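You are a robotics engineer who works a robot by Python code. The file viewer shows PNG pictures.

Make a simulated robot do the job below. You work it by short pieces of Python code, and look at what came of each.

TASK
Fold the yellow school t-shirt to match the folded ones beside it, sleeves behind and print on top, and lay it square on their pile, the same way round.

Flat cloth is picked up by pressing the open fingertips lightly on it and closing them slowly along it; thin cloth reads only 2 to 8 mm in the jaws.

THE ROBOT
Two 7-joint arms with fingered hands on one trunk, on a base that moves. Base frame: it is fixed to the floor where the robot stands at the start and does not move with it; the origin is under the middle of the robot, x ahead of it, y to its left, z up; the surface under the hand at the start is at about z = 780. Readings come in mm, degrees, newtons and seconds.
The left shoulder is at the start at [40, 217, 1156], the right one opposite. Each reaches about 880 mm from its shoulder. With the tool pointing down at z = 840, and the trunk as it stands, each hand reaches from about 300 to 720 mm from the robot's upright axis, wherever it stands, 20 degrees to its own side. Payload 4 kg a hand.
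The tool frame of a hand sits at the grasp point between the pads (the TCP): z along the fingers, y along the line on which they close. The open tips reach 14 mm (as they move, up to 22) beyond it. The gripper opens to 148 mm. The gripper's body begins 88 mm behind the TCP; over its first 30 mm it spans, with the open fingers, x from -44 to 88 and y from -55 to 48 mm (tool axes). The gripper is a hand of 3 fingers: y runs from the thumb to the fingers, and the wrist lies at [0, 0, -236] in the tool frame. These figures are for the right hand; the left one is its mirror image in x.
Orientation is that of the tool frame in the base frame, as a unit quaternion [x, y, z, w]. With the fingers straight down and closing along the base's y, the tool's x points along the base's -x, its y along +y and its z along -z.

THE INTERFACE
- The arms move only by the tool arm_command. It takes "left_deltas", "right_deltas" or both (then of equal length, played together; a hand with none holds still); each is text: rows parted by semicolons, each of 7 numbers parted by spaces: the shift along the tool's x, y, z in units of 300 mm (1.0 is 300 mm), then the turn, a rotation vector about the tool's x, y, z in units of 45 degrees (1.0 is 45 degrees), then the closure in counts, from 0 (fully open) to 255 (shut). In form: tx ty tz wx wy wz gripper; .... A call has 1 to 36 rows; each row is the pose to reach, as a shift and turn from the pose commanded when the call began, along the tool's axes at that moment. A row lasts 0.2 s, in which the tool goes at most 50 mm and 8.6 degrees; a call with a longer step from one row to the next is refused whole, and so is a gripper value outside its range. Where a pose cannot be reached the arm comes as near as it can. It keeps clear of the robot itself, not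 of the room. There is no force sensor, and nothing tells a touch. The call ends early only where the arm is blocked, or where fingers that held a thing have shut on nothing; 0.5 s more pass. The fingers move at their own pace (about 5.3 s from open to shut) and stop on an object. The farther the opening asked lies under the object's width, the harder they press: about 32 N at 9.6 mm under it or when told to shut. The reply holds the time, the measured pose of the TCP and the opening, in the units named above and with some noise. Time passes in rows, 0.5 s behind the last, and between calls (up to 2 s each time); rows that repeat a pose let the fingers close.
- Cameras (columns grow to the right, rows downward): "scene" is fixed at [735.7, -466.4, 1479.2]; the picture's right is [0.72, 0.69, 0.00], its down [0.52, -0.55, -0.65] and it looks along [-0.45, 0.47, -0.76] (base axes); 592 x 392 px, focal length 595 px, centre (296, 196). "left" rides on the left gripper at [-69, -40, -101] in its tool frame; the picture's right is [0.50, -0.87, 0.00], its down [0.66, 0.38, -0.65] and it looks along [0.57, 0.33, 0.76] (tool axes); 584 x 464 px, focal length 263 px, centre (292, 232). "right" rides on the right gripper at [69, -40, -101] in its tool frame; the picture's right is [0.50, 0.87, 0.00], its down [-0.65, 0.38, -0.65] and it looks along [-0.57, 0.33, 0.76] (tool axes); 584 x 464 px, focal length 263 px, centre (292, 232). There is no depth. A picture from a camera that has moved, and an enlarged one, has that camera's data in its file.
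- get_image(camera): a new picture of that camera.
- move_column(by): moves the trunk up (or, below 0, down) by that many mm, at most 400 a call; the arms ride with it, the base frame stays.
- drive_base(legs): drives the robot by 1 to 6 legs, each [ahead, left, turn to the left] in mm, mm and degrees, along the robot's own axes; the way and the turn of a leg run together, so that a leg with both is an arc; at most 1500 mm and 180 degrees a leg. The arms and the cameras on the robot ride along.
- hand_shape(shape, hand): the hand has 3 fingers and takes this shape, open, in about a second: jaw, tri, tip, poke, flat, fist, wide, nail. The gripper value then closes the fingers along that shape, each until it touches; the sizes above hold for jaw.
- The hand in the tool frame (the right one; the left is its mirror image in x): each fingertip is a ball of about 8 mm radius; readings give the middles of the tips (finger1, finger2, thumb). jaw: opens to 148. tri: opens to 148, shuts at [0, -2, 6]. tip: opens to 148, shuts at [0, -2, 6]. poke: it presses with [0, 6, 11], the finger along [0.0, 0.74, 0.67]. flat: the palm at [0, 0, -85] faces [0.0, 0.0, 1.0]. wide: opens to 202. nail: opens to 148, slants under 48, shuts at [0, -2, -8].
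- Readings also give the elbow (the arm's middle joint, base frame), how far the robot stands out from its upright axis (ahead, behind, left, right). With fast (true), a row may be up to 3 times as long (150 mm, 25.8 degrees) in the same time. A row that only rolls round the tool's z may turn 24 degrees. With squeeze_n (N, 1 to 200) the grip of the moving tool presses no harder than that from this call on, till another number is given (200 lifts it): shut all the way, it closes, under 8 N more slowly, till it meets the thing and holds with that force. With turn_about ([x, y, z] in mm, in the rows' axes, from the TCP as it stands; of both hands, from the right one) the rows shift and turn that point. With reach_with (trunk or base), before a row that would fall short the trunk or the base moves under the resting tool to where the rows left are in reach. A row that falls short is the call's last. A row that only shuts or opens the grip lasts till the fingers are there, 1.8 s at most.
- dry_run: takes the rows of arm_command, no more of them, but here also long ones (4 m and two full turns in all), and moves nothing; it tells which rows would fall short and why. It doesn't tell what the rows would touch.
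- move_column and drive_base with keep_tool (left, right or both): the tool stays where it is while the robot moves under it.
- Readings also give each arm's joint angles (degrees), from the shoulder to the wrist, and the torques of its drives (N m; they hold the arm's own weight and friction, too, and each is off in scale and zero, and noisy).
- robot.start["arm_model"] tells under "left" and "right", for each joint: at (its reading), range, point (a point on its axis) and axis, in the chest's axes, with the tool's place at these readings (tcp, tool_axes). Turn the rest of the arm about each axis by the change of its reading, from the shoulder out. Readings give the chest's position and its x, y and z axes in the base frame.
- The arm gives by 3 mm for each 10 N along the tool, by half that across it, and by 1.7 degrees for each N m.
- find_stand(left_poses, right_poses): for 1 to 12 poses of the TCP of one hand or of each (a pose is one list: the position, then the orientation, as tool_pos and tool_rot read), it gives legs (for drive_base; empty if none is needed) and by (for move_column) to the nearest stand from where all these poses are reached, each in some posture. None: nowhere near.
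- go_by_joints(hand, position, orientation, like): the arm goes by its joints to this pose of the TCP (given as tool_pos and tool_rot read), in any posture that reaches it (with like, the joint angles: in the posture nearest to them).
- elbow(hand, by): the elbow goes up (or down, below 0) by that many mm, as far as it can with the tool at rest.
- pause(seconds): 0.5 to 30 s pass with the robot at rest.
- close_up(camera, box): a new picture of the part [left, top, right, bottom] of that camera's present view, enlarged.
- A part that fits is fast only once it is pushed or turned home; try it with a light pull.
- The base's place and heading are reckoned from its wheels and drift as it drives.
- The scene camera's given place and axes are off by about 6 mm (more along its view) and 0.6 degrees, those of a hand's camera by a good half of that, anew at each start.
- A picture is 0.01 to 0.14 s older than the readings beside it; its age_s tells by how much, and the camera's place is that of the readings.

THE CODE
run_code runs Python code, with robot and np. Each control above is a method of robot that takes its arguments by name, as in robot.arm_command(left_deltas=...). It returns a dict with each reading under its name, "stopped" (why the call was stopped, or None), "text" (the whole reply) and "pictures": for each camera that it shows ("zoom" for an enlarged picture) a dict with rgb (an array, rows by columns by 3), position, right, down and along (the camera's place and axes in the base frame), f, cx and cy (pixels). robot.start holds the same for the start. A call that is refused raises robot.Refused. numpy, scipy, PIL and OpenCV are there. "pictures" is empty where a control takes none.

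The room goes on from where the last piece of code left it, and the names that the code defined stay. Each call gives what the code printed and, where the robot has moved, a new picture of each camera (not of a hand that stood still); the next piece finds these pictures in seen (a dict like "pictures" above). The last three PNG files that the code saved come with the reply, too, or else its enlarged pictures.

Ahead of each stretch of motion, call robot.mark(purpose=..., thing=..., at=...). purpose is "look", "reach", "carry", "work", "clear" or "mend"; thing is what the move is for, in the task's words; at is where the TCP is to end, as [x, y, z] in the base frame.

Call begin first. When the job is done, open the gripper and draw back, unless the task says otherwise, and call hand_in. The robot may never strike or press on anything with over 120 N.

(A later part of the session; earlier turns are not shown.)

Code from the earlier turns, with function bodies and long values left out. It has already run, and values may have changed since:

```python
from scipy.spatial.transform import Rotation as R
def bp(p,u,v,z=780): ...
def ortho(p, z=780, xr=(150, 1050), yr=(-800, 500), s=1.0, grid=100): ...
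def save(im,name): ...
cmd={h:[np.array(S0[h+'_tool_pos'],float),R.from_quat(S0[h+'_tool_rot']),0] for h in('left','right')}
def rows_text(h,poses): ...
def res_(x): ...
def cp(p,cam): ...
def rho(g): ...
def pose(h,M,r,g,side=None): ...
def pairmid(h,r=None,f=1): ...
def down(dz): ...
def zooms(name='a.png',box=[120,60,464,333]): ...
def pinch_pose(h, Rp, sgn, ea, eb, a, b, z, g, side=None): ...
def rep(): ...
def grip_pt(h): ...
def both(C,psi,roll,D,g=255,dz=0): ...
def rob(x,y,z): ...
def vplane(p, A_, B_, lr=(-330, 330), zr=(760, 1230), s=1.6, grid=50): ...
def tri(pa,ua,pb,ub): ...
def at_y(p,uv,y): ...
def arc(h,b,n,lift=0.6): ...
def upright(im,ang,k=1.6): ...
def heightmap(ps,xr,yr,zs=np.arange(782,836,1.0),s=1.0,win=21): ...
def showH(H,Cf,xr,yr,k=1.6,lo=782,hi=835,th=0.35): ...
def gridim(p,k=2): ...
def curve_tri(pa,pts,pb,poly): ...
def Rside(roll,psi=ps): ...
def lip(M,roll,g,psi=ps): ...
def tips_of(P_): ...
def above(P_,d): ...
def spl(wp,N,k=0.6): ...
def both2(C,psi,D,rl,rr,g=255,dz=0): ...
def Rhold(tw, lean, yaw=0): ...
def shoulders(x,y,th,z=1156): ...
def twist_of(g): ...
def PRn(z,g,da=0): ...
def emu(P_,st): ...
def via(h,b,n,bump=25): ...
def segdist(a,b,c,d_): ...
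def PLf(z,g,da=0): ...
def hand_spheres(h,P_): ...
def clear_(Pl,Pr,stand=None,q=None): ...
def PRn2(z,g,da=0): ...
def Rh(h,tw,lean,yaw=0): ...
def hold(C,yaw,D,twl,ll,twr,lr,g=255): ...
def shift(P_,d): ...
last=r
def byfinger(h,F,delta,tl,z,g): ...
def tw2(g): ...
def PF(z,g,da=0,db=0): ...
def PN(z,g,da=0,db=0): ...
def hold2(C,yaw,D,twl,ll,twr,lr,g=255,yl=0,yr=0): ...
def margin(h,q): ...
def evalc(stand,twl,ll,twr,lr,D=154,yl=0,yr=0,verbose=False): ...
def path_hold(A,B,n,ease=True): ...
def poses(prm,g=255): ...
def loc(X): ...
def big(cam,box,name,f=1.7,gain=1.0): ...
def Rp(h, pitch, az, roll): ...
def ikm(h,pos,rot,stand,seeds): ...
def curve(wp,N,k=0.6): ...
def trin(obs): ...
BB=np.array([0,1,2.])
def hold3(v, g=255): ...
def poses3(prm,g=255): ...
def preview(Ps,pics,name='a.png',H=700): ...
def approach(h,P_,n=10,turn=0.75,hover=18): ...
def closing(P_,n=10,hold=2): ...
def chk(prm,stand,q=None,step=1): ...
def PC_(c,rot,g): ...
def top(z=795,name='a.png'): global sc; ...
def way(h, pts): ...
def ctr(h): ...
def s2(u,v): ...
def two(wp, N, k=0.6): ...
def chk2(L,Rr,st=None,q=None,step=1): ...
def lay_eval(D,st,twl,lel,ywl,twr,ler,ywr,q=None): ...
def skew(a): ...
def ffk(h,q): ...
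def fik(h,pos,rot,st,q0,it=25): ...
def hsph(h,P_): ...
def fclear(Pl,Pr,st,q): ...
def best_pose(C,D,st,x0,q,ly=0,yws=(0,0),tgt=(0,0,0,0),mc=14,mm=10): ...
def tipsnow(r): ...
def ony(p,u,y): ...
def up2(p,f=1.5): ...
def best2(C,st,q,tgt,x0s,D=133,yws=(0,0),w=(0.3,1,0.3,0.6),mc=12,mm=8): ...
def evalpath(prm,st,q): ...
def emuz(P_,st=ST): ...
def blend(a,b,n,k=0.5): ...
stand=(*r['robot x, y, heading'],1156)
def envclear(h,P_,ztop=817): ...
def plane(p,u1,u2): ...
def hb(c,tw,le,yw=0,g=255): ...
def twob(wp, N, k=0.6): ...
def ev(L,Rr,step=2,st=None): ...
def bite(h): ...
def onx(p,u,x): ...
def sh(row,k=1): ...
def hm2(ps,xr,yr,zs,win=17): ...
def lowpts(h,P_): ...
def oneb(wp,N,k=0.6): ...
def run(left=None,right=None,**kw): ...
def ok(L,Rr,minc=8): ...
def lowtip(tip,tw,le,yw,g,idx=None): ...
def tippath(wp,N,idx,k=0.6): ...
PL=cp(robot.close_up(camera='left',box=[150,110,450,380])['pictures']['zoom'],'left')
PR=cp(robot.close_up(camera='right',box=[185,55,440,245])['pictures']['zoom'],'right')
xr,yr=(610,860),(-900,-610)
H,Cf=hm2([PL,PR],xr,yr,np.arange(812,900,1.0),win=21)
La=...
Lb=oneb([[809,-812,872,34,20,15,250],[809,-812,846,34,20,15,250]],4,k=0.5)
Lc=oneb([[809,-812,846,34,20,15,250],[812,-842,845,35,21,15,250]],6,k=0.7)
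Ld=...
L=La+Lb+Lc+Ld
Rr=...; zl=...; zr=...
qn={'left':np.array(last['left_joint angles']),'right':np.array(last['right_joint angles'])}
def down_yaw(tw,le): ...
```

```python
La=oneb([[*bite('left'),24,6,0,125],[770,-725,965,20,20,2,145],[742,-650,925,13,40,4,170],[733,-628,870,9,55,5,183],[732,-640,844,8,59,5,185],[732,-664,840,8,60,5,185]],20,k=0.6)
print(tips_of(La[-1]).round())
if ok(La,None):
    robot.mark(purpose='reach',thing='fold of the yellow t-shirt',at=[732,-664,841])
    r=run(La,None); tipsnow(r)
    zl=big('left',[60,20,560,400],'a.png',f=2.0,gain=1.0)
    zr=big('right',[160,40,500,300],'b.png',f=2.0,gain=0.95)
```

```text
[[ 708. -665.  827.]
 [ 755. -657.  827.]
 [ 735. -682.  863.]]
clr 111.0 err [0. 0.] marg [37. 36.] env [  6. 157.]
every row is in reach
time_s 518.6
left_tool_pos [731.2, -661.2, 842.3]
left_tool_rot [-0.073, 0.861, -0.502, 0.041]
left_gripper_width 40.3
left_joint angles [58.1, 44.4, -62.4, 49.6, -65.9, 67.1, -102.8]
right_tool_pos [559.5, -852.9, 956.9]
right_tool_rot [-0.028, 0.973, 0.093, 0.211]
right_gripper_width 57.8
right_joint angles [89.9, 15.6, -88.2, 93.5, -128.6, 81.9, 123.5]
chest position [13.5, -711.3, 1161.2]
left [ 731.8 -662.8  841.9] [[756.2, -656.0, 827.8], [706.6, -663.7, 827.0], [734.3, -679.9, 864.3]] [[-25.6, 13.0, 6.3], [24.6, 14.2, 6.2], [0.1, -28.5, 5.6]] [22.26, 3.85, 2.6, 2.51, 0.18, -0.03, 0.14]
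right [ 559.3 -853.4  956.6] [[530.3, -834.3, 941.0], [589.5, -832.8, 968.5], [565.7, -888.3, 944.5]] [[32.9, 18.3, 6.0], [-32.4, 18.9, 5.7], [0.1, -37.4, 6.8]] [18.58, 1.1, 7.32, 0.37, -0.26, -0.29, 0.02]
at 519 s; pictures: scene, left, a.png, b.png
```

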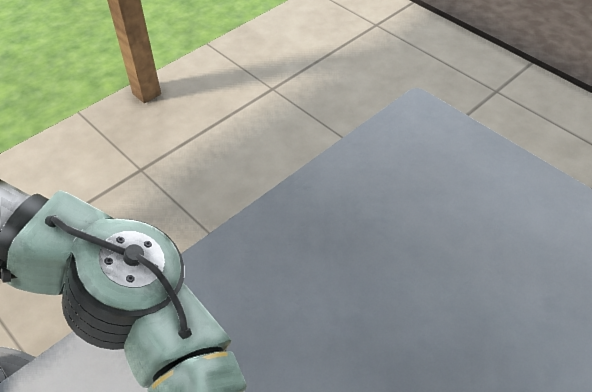

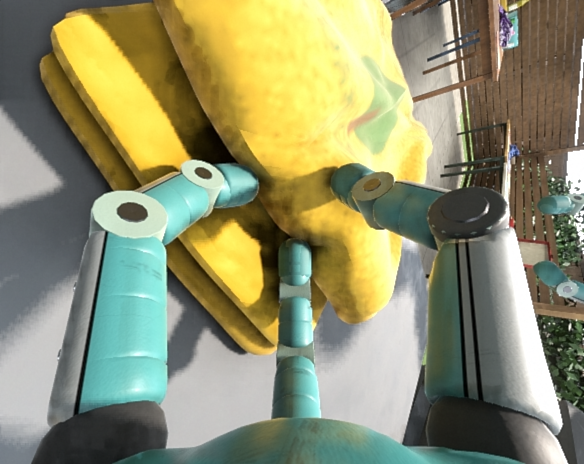

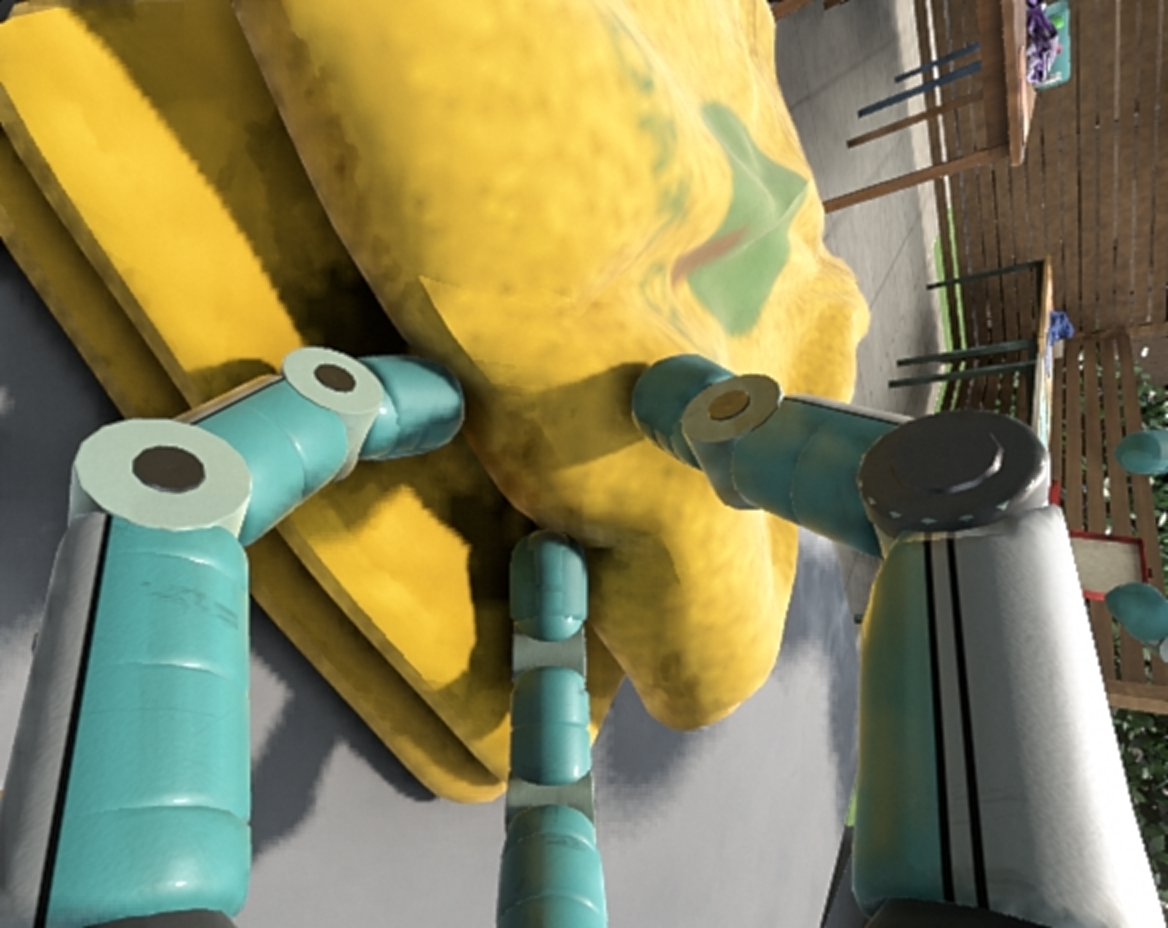

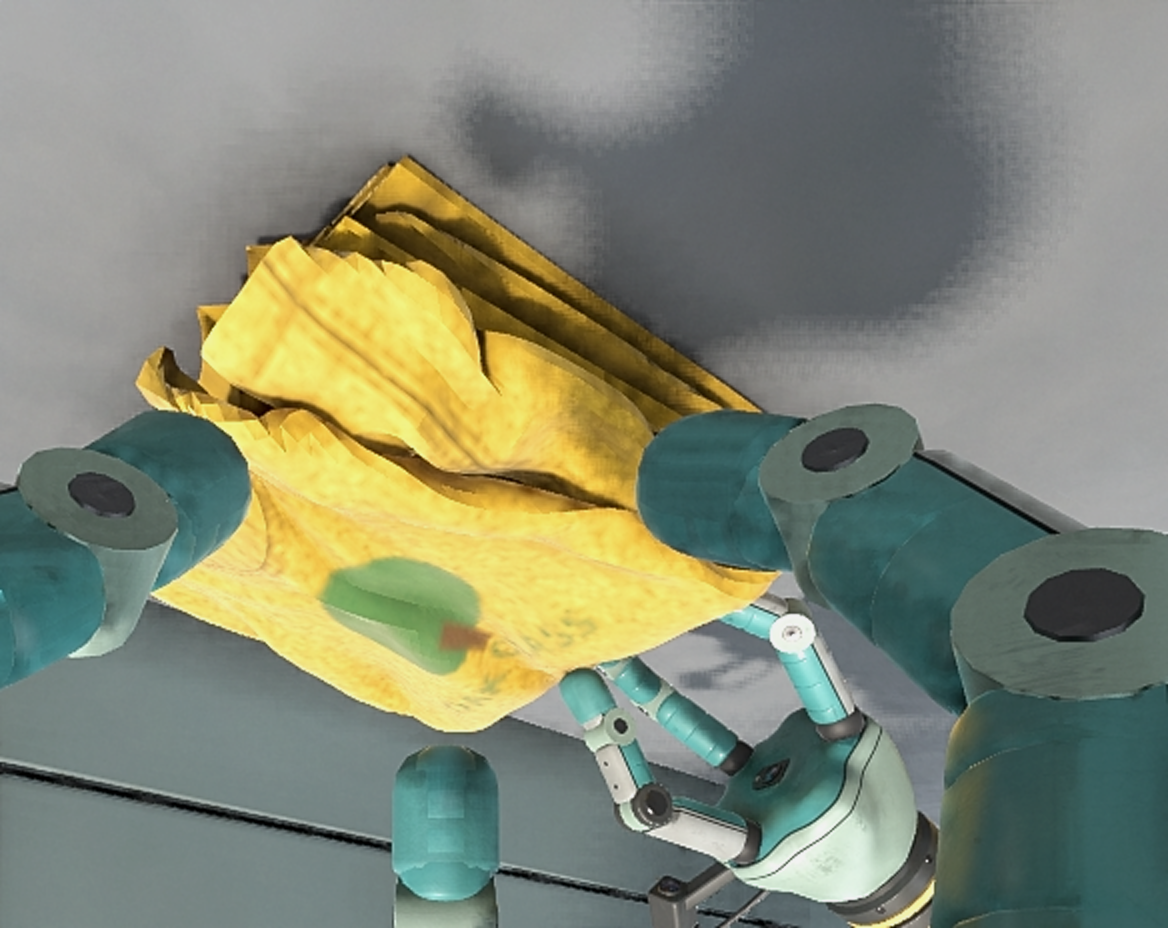

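```python
L=[hb([732,-664-7*min(1,u*1.5),840-2*u],8,60,5,185+70*u) for u in np.arange(1,9)/8]; L+=[L[-1]]*2
robot.mark(purpose='reach',thing='fold of the yellow t-shirt',at=[732,-671,839])
r=run(L,None,quiet=True); print(r['left_gripper_width'],r['left_fingertips'])
if r['left_gripper_width']>5:
    L=oneb([[732,-671,838,8,60,5,255],[732,-662,848,8,60,5,255],[732,-645,850,8,60,5,255],[732,-634,848,8,60,5,255]],8,k=0.5)
    if ok(L,None):
        robot.mark(purpose='carry',thing='folded yellow t-shirt',at=[732,-634,849])
        r=run(L,None)
pl=cp(robot.get_image(camera='left')['pictures']['left'],'left'); pr=cp(robot.get_image(camera='right')['pictures']['right'],'right')
save(up2(pl,2),'a.png')
zr=big('right',[160,40,500,300],'b.png',f=2.0,gain=0.95)
```

```text
13.3 [[-6.3, 3.8, 1.8], [3.5, 5.0, 0.9], [0.2, -10.4, 4.1]]
clr 211.0 err [0. 0.] marg [46. 36.] env [ 12. 157.]
every row is in reach
time_s 523.8
left_tool_pos [732.4, -633.3, 849.6]
left_tool_rot [-0.074, 0.86, -0.503, 0.04]
left_gripper_width 13.3
left_joint angles [58.4, 46.6, -62.1, 48.5, -65.7, 70.7, -105.6]
right_tool_pos [559.5, -853.0, 956.9]
right_tool_rot [-0.028, 0.973, 0.093, 0.211]
right_gripper_width 57.8
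right_joint angles [89.9, 15.6, -88.2, 93.6, -128.7, 82.0, 123.5]
chest position [13.7, -711.3, 1161.2]
at 524 s; pictures: scene, left, a.png, b.png
```

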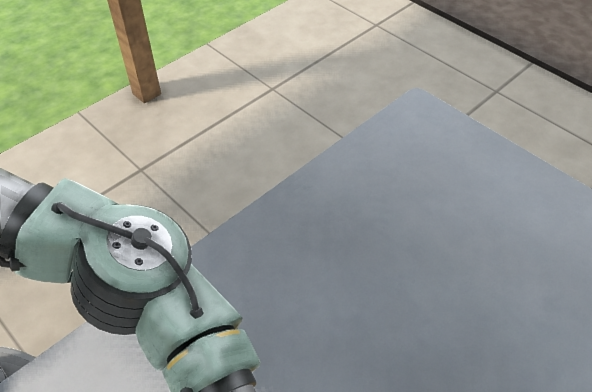

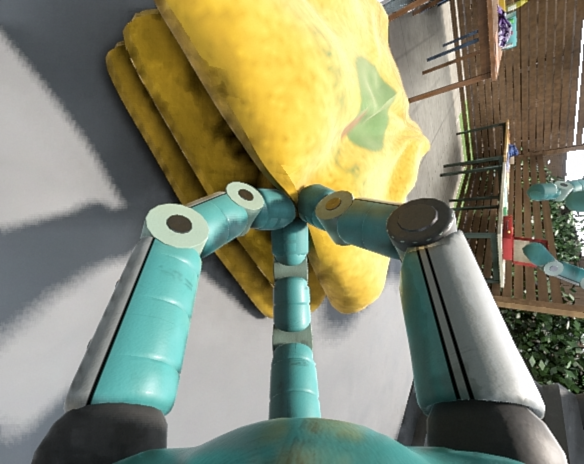

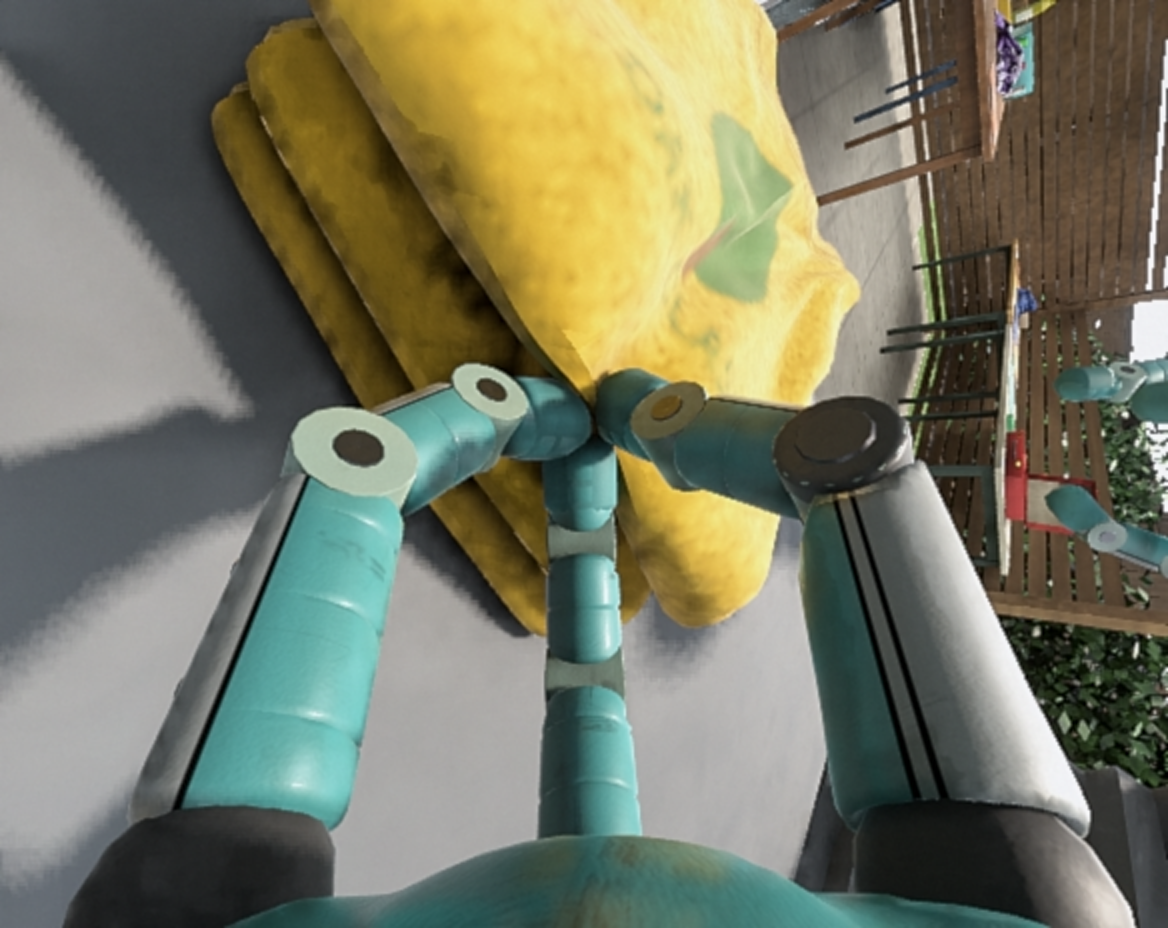

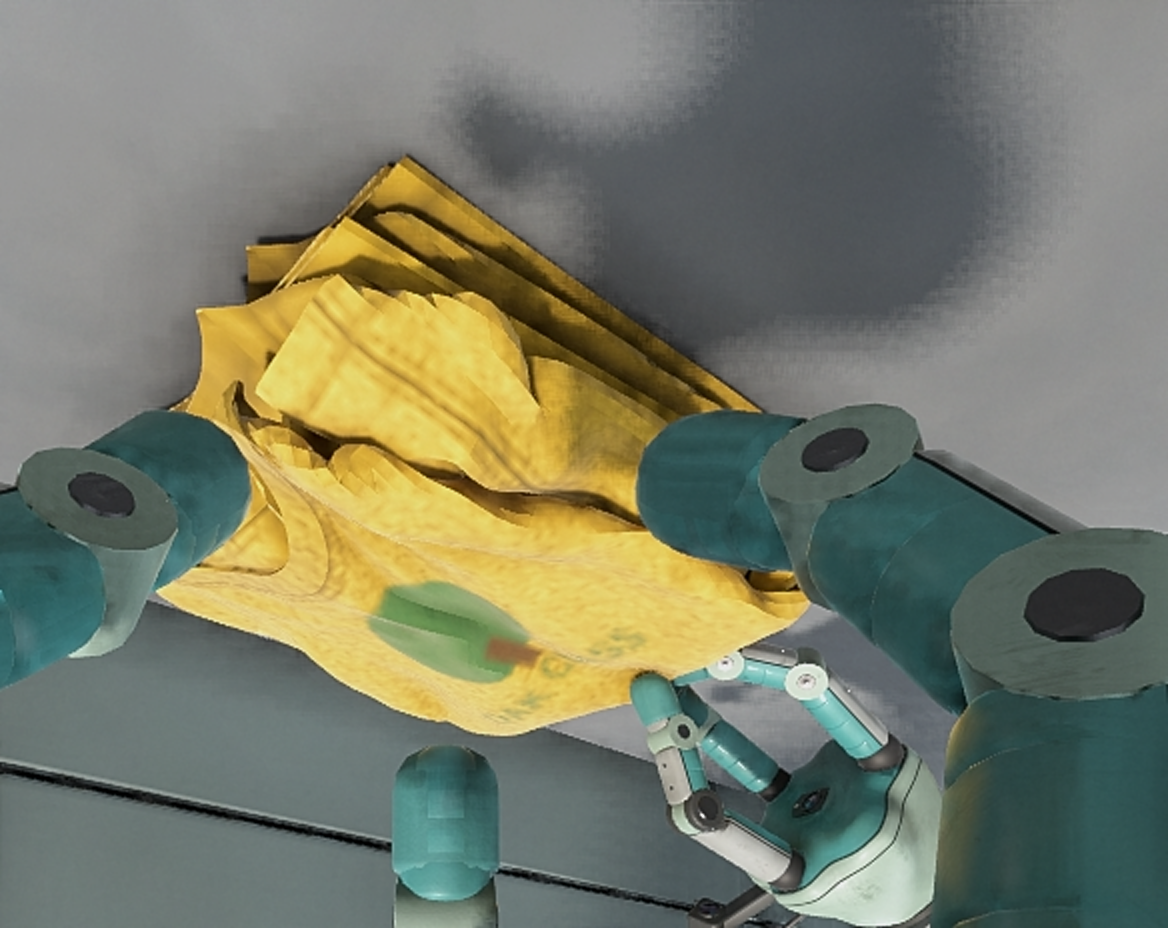

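```python
import inspect
print(bite('left'), bite('right'))
print({k:v for k,v in cmd.items()})
```

```text
[ 732. -634.  848.] [ 560. -852.  955.]
{'left': [array([ 731.81, -632.77,  849.86]), Rotation.from_matrix(array([[-0.99, -0.09,  0.14],
                            [-0.16,  0.49, -0.86],
                            [ 0.01, -0.87, -0.5 ]])), np.float64(255.0)], 'right': [array([ 559.28, -853.36,  956.62]), Rotation.from_matrix(array([[-0.91, -0.1 ,  0.41],
                            [-0.02,  0.98,  0.19],
                            [-0.42,  0.17, -0.89]])), np.float64(150.0)]}
at 524 s; pictures: none, as the robot has not moved
```

```python
pr=big('right',[100,40,520,420],'r.png',1.2)
pl=big('left',[0,0,584,464],'l.png',1.0)
save(ortho(pr,850,(600,890),(-920,-600),3,25),'o.png')
```

```text
at 524 s; pictures: r.png, l.png, o.png
```

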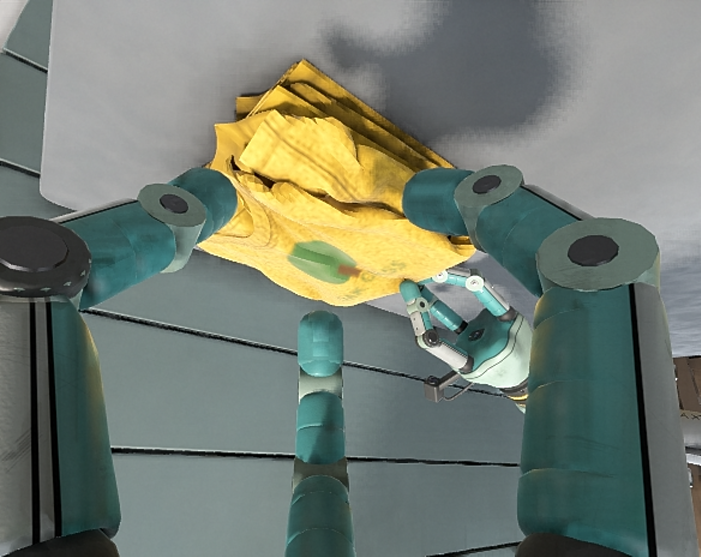

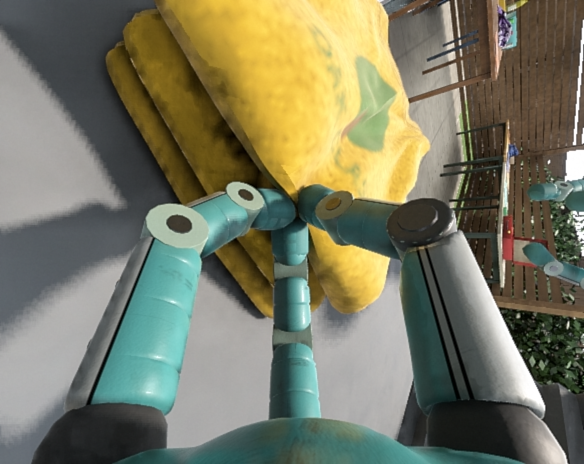

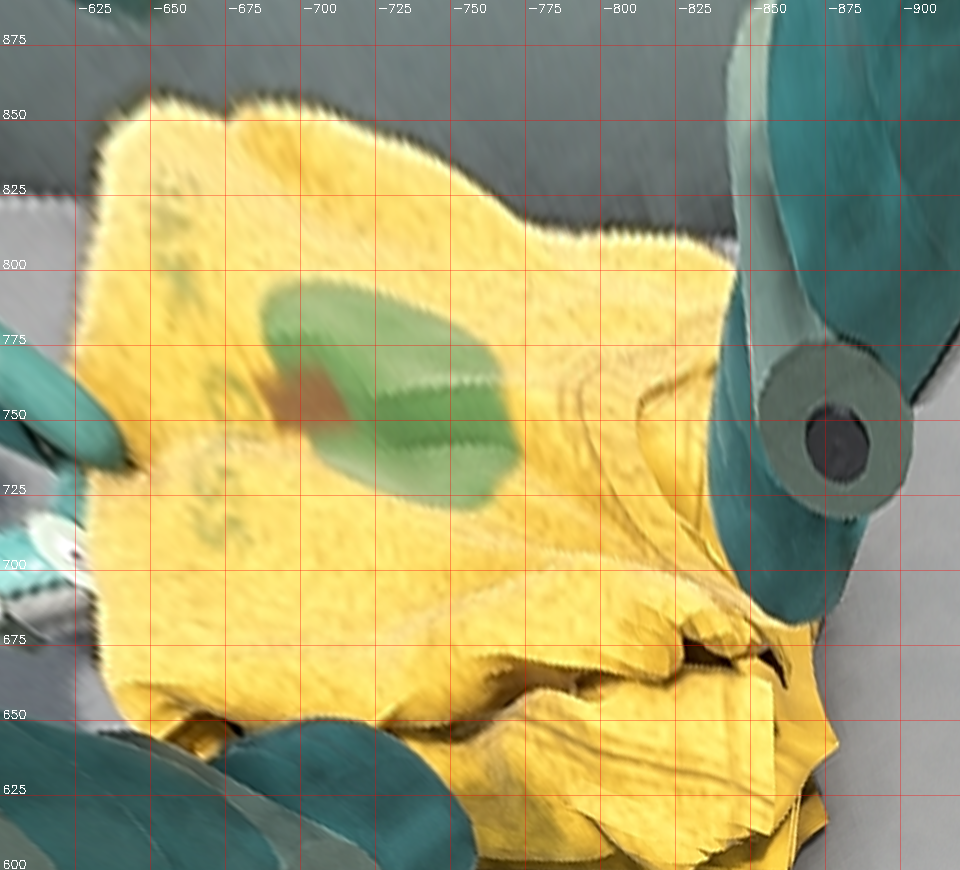

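```python
pr=big('right',[200,70,410,240],'r.png',1.6)
print(pr['position'])
save(ortho(pr,820,(600,890),(-920,-600),3,25),'o.png')
```

```text
[ 461.51 -910.07 1011.78]
at 524 s; pictures: r.png, o.png
```

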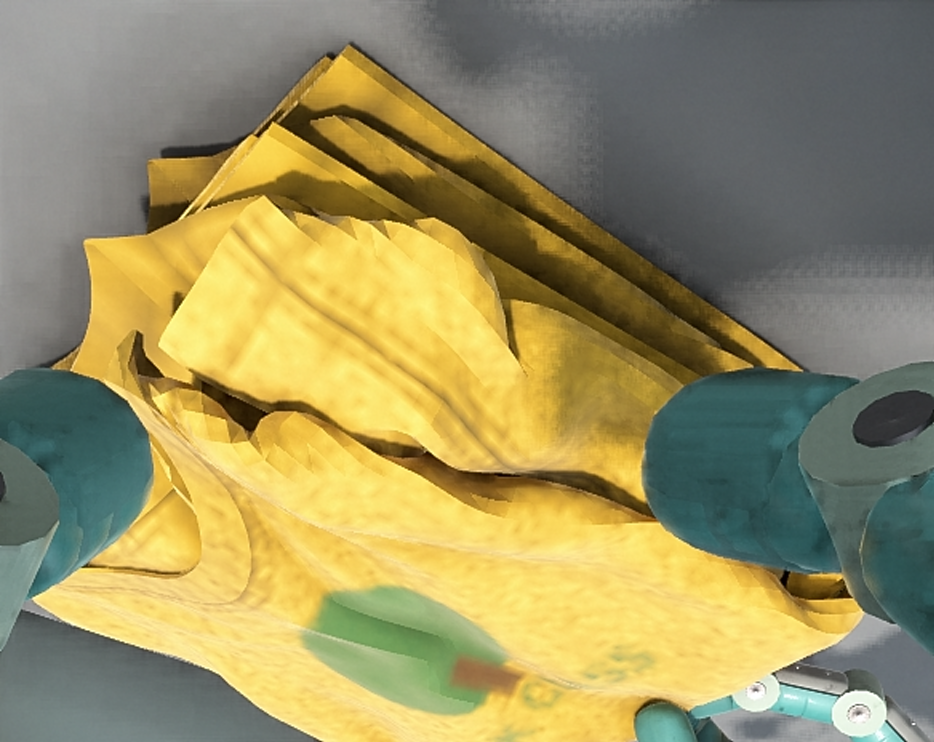

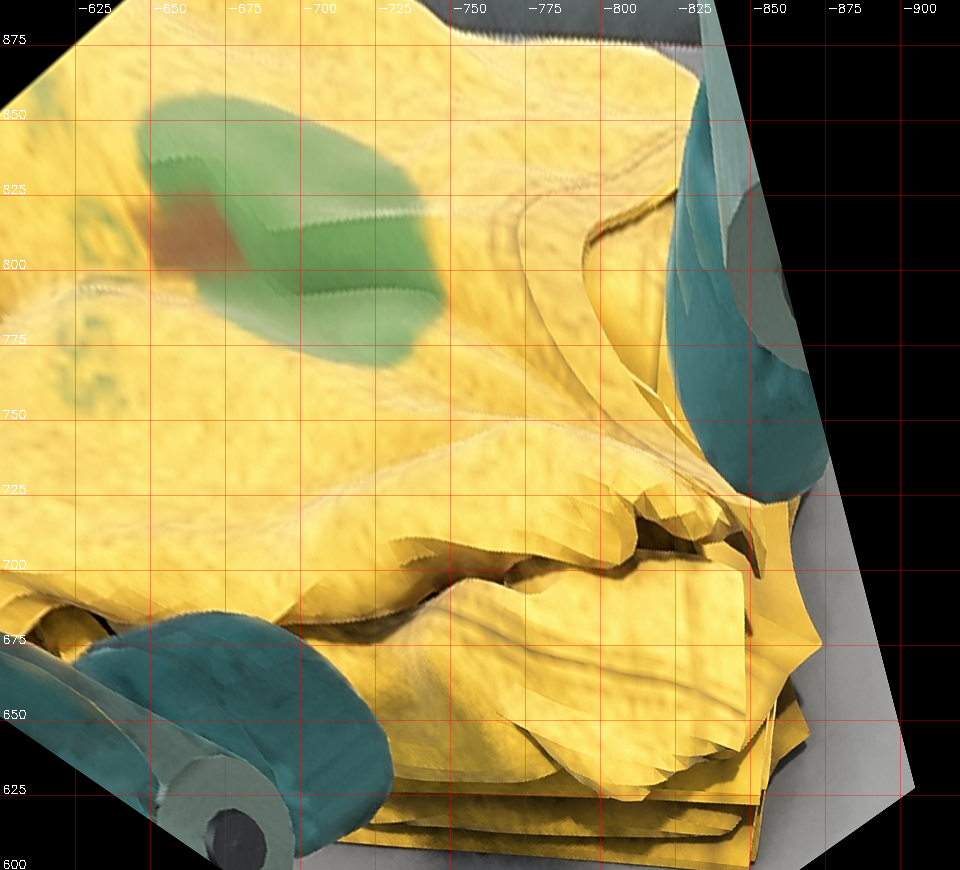

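```python
L1=oneb([[732,-634,848,8,60,5,255],[732,-633,842,8,60,5,255]],2)
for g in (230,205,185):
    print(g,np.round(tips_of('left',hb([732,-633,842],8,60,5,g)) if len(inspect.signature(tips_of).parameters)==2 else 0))
```

```text
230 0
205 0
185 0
at 524 s; pictures: none, as the robot has not moved
```

```python
for c,g in (([732,-633,843],255),([732,-633,843],230),([732,-631,843],210),([732,-620,846],200),([732,-600,856],190)):
    print(c,g,tips_of(hb(c,8,60,5,g)).tolist())
wp=[[732,-631,843,8,60,5,210],[732,-605,850,8,58,5,200],[738,-590,885,10,48,4,185],[760,-660,955,17,26,2,150],[790,-790,990,24,6,0,125]]
L2=oneb(wp,14)
L1=[hb([732,-633.5,845],8,60,5,255),hb([732,-633,843],8,60,5,235),hb([732,-632,843],8,60,5,210),hb([732,-631,843],8,60,5,210)]
print(ok(L1+L2,None))
print([tips_of(p)[:,2].min() for p in L2])
```

```text
[732, -633, 843] 255 [[723.0, -636.0, 837.0], [741.0, -633.0, 837.0], [734.0, -642.0, 851.0]]
[732, -633, 843] 230 [[719.0, -635.0, 835.0], [745.0, -631.0, 835.0], [734.0, -644.0, 855.0]]
[732, -631, 843] 210 [[714.0, -633.0, 833.0], [749.0, -627.0, 833.0], [734.0, -645.0, 860.0]]
[732, -620, 846] 200 [[711.0, -622.0, 835.0], [752.0, -615.0, 834.0], [735.0, -635.0, 865.0]]
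[732, -600, 856] 190 [[709.0, -601.0, 843.0], [754.0, -594.0, 843.0], [735.0, -617.0, 878.0]]
clr 116.0 err [0. 0.] marg [37. 36.] env [ 13. 157.]
every row is in reach
True
[np.float64(835.0), np.float64(841.0), np.float64(859.0), np.float64(878.0), np.float64(897.0), np.float64(914.0), np.float64(929.0), np.float64(940.0), np.float64(948.0), np.float64(956.0), np.float64(962.0), np.float64(966.0), np.float64(968.0), np.float64(968.0)]
at 524 s; pictures: scene
```

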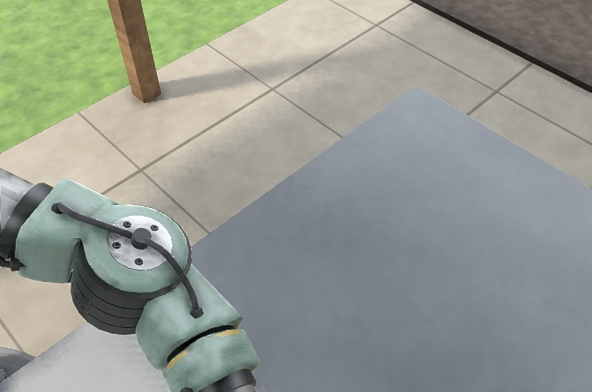

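```python
robot.mark(purpose='clear',thing='yellow school t-shirt',at=[790,-790,990])
r=run([hb([732,-633.5,845],8,60,5,255),hb([732,-633,843],8,60,5,255),hb([732,-633,843],8,60,5,205)],None)
print(r['left_opening'] if 'left_opening' in r else [k for k in r.keys()])
wp=[[732,-633,843,8,60,5,205],[732,-605,850,8,58,5,198],[738,-590,885,10,48,4,185],[760,-660,955,17,26,2,150],[790,-795,988,24,6,0,125]]
r=run(oneb(wp,14),None)
pl=big('left',[140,90,470,400],'l.png',1.3)
save(ortho(pl,850,(600,890),(-920,-600),3,25),'o.png')
```

```text
time_s 525.4
left_tool_pos [732.4, -631.8, 844.3]
left_tool_rot [-0.074, 0.861, -0.502, 0.04]
left_gripper_width 30.0
left_joint angles [58.1, 46.3, -62.0, 47.5, -65.5, 71.1, -106.7]
right_tool_pos [559.5, -852.9, 956.9]
right_tool_rot [-0.028, 0.973, 0.093, 0.211]
right_gripper_width 57.8
right_joint angles [89.9, 15.6, -88.2, 93.6, -128.6, 82.0, 123.5]
chest position [13.7, -711.2, 1161.2]
['stopped', 'text', 'time_s', 'left_tool_pos', 'left_tool_rot', 'left_gripper_width', 'left_shape', 'left_fingertips', 'left_joint angles', 'left_joint torques', 'left_elbow', 'right_tool_pos', 'right_tool_rot', 'right_gripper_width', 'right_shape', 'right_fingertips', 'right_joint angles', 'right_joint torques', 'right_elbow', "left joints allow a turn about the tool's z of", 'trunk travel left (down, up)', 'robot x, y, heading', 'stands out', 'chest position', 'chest axes', 'pictures']
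time_s 529.6
left_tool_pos [789.6, -796.2, 990.7]
left_tool_rot [-0.013, 0.977, -0.051, 0.208]
left_gripper_width 74.5
left_joint angles [96.8, 14.6, -97.8, 42.6, -119.9, 83.4, -62.2]
right_tool_pos [559.3, -853.6, 956.9]
right_tool_rot [-0.029, 0.973, 0.094, 0.211]
right_gripper_width 57.8
right_joint angles [89.9, 15.6, -88.3, 93.7, -128.7, 82.0, 123.7]
chest position [13.9, -712.7, 1161.2]
at 530 s; pictures: scene, left, l.png, o.png
```

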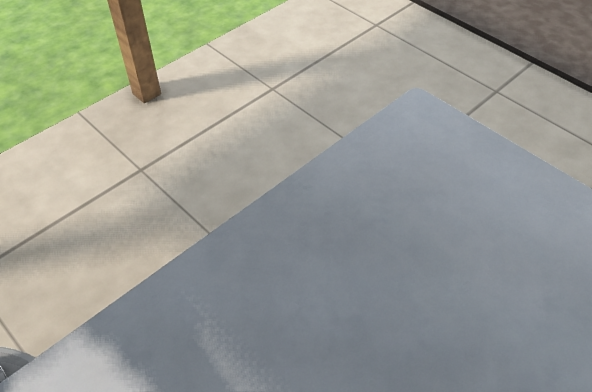

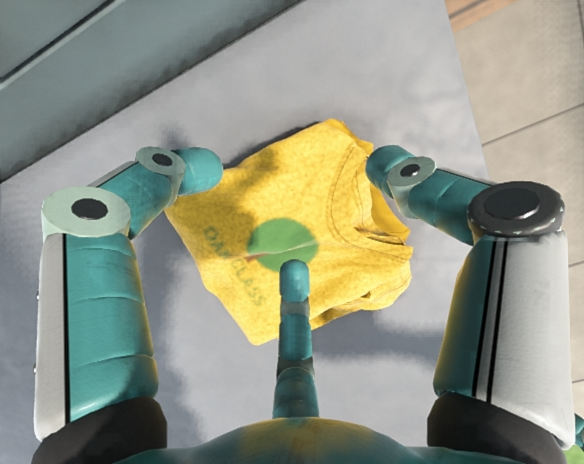

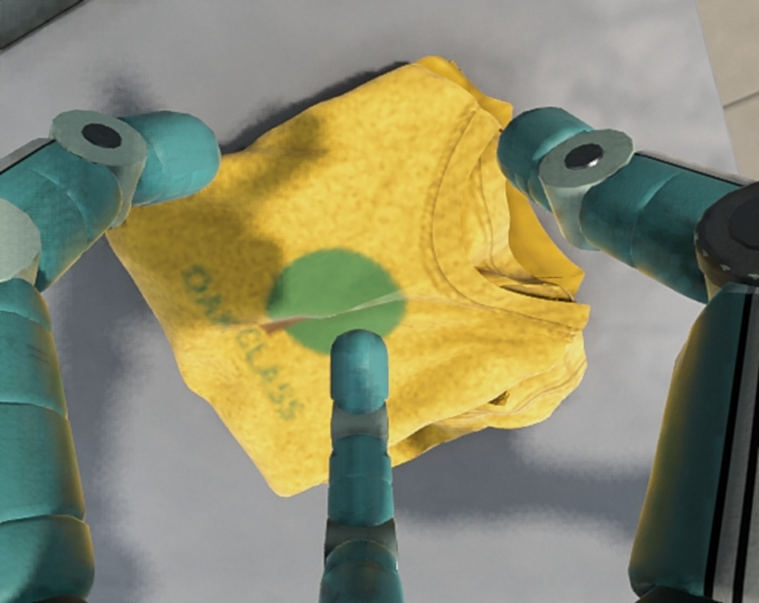

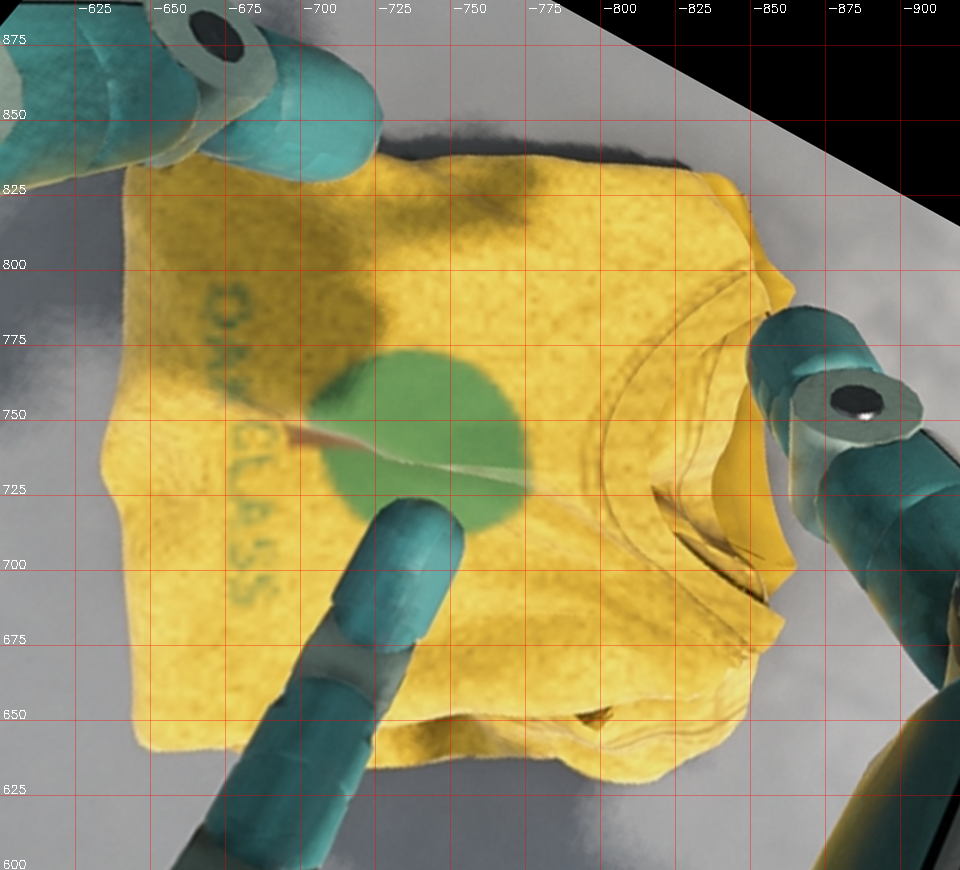

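```python
pr=big('right',[190,60,420,250],'r.png',1.5)
print(pl['position'],pr['position'])
```

```text
[ 808.81 -822.17 1113.61] [ 461.21 -910.67 1011.78]
at 530 s; pictures: r.png
```

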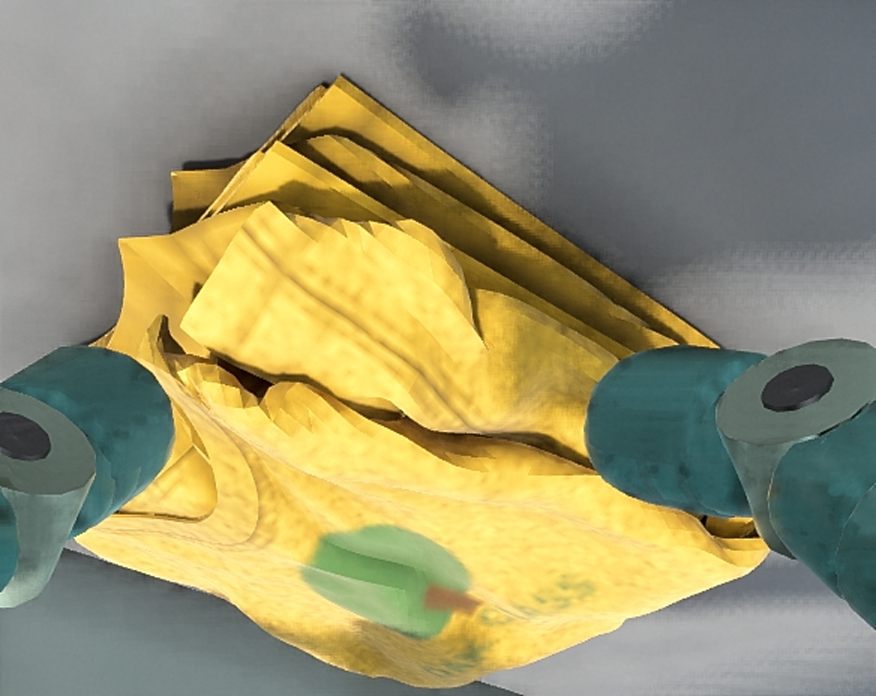

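```python
xr=(620,860); yr=(-890,-610)
H,Cf=hm2([pl,pr],xr,yr,np.arange(812,890,1.5),21)
save(showH(H,Cf,xr,yr,3,815,885,0.3),'h.png')
ims=[np.hstack([ortho(pl,z,(660,820),(-860,-640),2,20),ortho(pr,z,(660,820),(-860,-640),2,20)]) for z in (850,860,870)]
save(np.vstack(ims),'o.png')
```

```text
at 530 s; pictures: h.png, o.png
```

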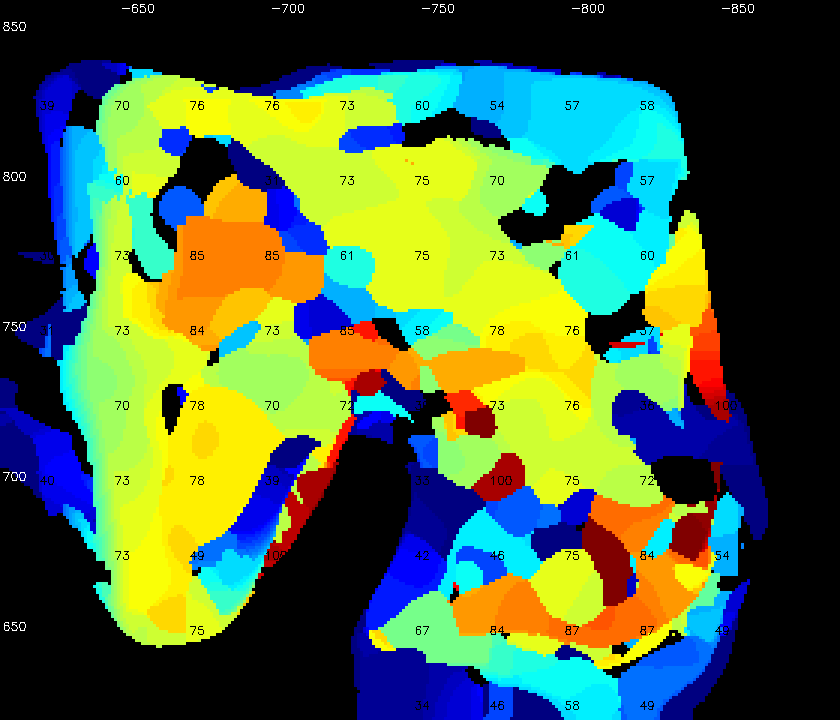

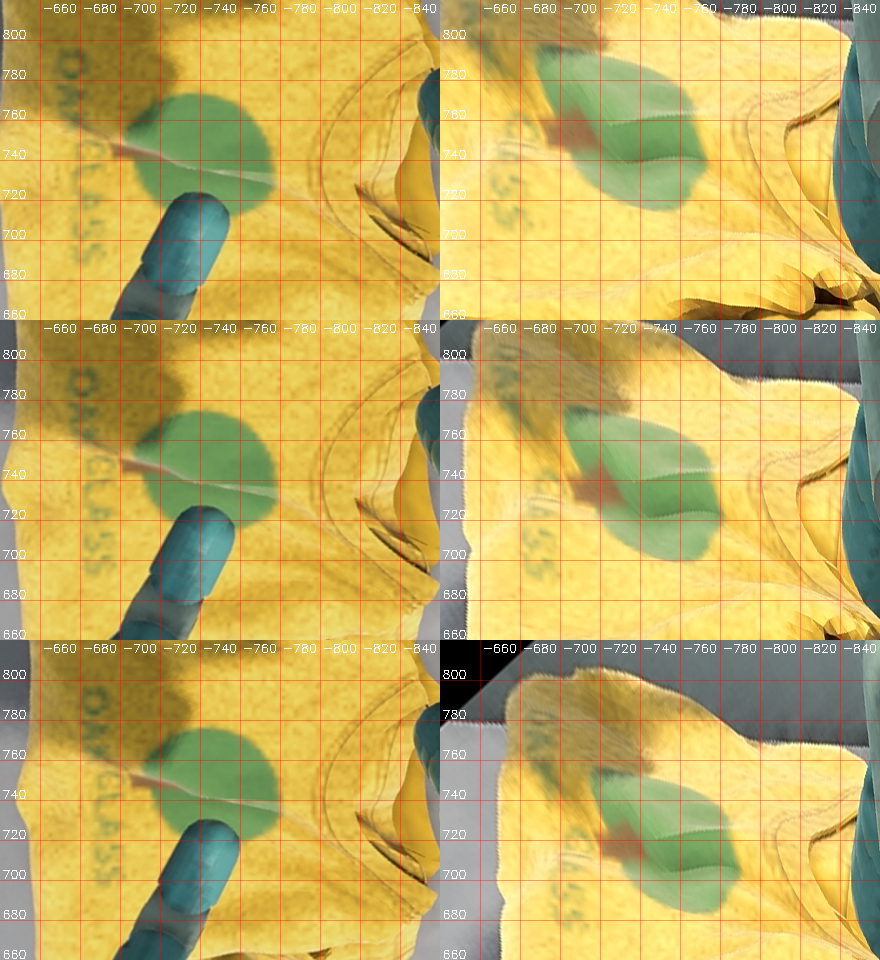

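```python
print(BB,[ (g,round(float(rho(g)),1)) for g in (60,80,100,120,140,160,180,200)])
for yw in (30,-30):
    P_=hb([730,-728,852],6,0,yw,165); print(yw,tips_of(P_).tolist())
    print(ok([P_],None) if False else robot.dry_run(left_deltas=rows_text('left',[P_]))['text'].splitlines()[0])
```

```text
[0. 1. 2.] [(60, 64.3), (80, 58.5), (100, 52.7), (120, 46.9), (140, 41.1), (160, 35.3), (180, 29.5), (200, 23.7)]
30 [[697.0, -729.0, 845.0], [748.0, -700.0, 850.0], [748.0, -758.0, 850.0]]
every row is in reach
-30 [[713.0, -700.0, 846.0], [764.0, -729.0, 852.0], [713.0, -758.0, 846.0]]
every row is in reach
at 530 s; pictures: scene
```

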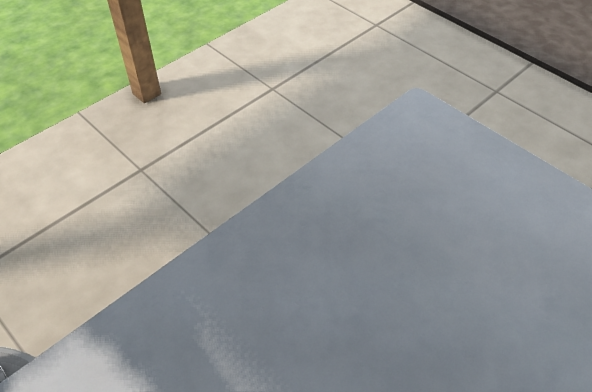

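```python
A=oneb([[790,-795,988,24,6,0,125],[752,-752,925,11,2,-19,150],[731,-729,882,4,0,-30,165],[730,-728,853,4,0,-30,165]],12)
print(ok(A,None))
S=[]
for g in np.linspace(165,90,12)[1:]:
    q=float(rho(g)); S.append(hb([764-q,-728,853+ (q-34)*0.05],4,0,-30,g))
print([tips_of(p).tolist() for p in (A[-1],S[4],S[-1])])
print(ok(A+S,None))
```

```text
clr 100.0 err [0. 0.] marg [35. 36.] env [ 41. 157.]
every row is in reach
True
[[[713.0, -700.0, 848.0], [764.0, -729.0, 851.0], [713.0, -758.0, 848.0]], [[698.0, -691.0, 848.0], [764.0, -729.0, 853.0], [698.0, -767.0, 848.0]], [[680.0, -681.0, 848.0], [764.0, -729.0, 854.0], [680.0, -777.0, 848.0]]]
clr 87.0 err [0. 0.] marg [35. 36.] env [ 41. 157.]
every row is in reach
True
at 530 s; pictures: scene
```

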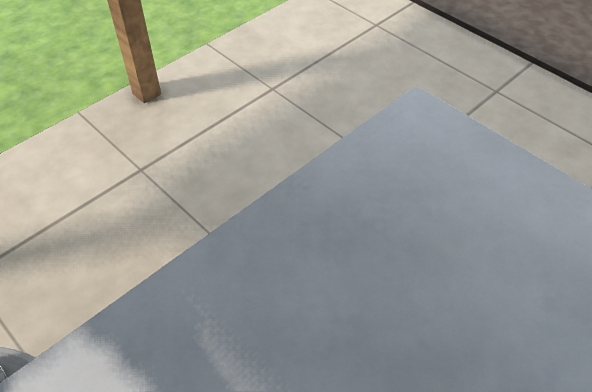

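```python
robot.mark(purpose='reach',thing='yellow school t-shirt',at=[730,-728,855])
r=run(A,None)
print(r['left_fingertips'])
pr=big('right',[190,60,420,270],'r.png',1.5)
```

```text
time_s 532.7
left_tool_pos [729.9, -729.2, 854.8]
left_tool_rot [0.257, 0.966, 0.009, 0.034]
left_gripper_width 51.7
left_joint angles [87.7, 17.4, -103.3, 39.3, -110.3, 90.8, -104.7]
right_tool_pos [559.3, -853.3, 957.0]
right_tool_rot [-0.029, 0.973, 0.094, 0.211]
right_gripper_width 57.8
right_joint angles [89.9, 15.6, -88.3, 93.7, -128.7, 82.0, 123.7]
chest position [13.8, -712.5, 1161.2]
[[-29.7, 16.9, 6.1], [28.8, 17.0, 6.3], [0.1, -33.3, 6.2]]
at 533 s; pictures: scene, left, r.png
```

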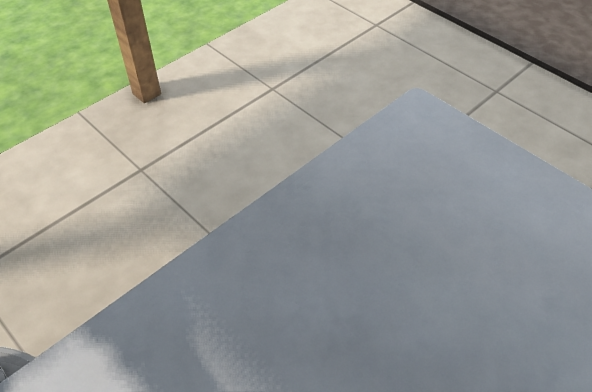

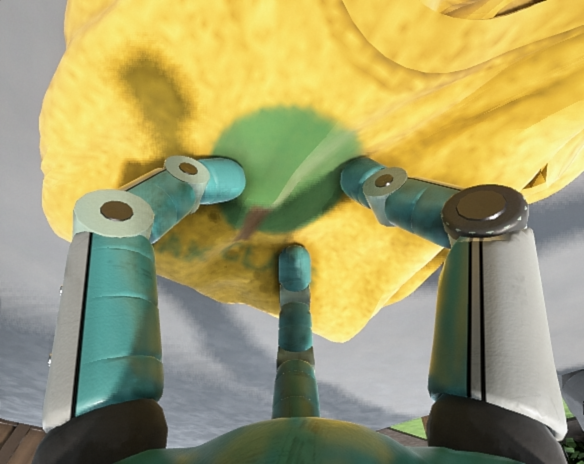

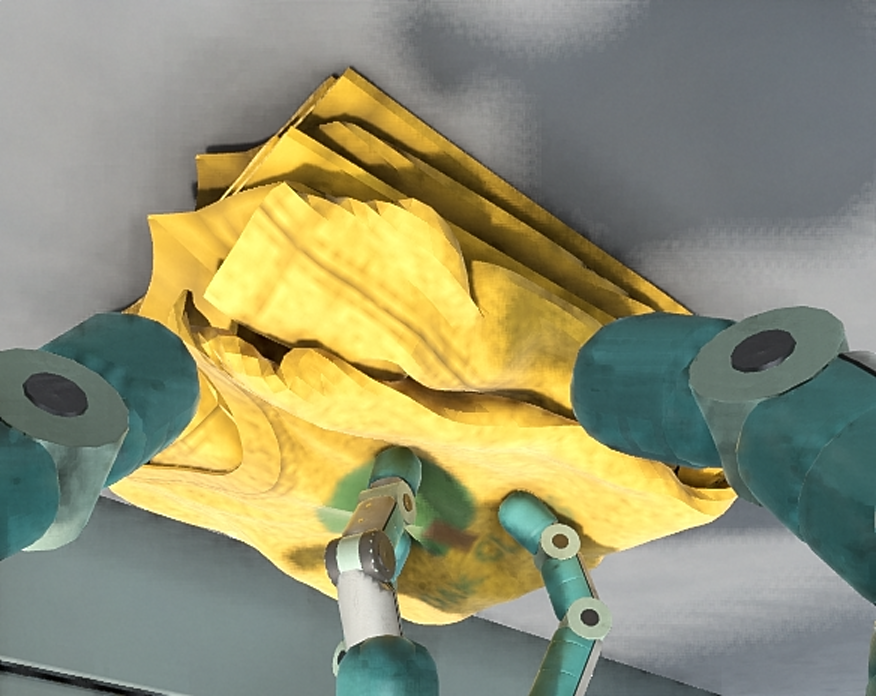

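```python
robot.mark(purpose='work',thing='yellow school t-shirt',at=[708,-728,856])
r=run(S,None)
pr=big('right',[190,60,420,270],'r.png',1.5)
```

```text
time_s 535.7
left_tool_pos [708.0, -729.1, 855.4]
left_tool_rot [0.258, 0.965, 0.009, 0.034]
left_gripper_width 94.6
left_joint angles [88.7, 21.9, -103.5, 51.9, -112.1, 89.9, -96.2]
right_tool_pos [559.4, -853.3, 956.9]
right_tool_rot [-0.029, 0.973, 0.094, 0.211]
right_gripper_width 57.8
right_joint angles [89.9, 15.6, -88.3, 93.7, -128.7, 82.0, 123.6]
chest position [13.9, -712.4, 1161.2]
at 536 s; pictures: scene, left, r.png
```

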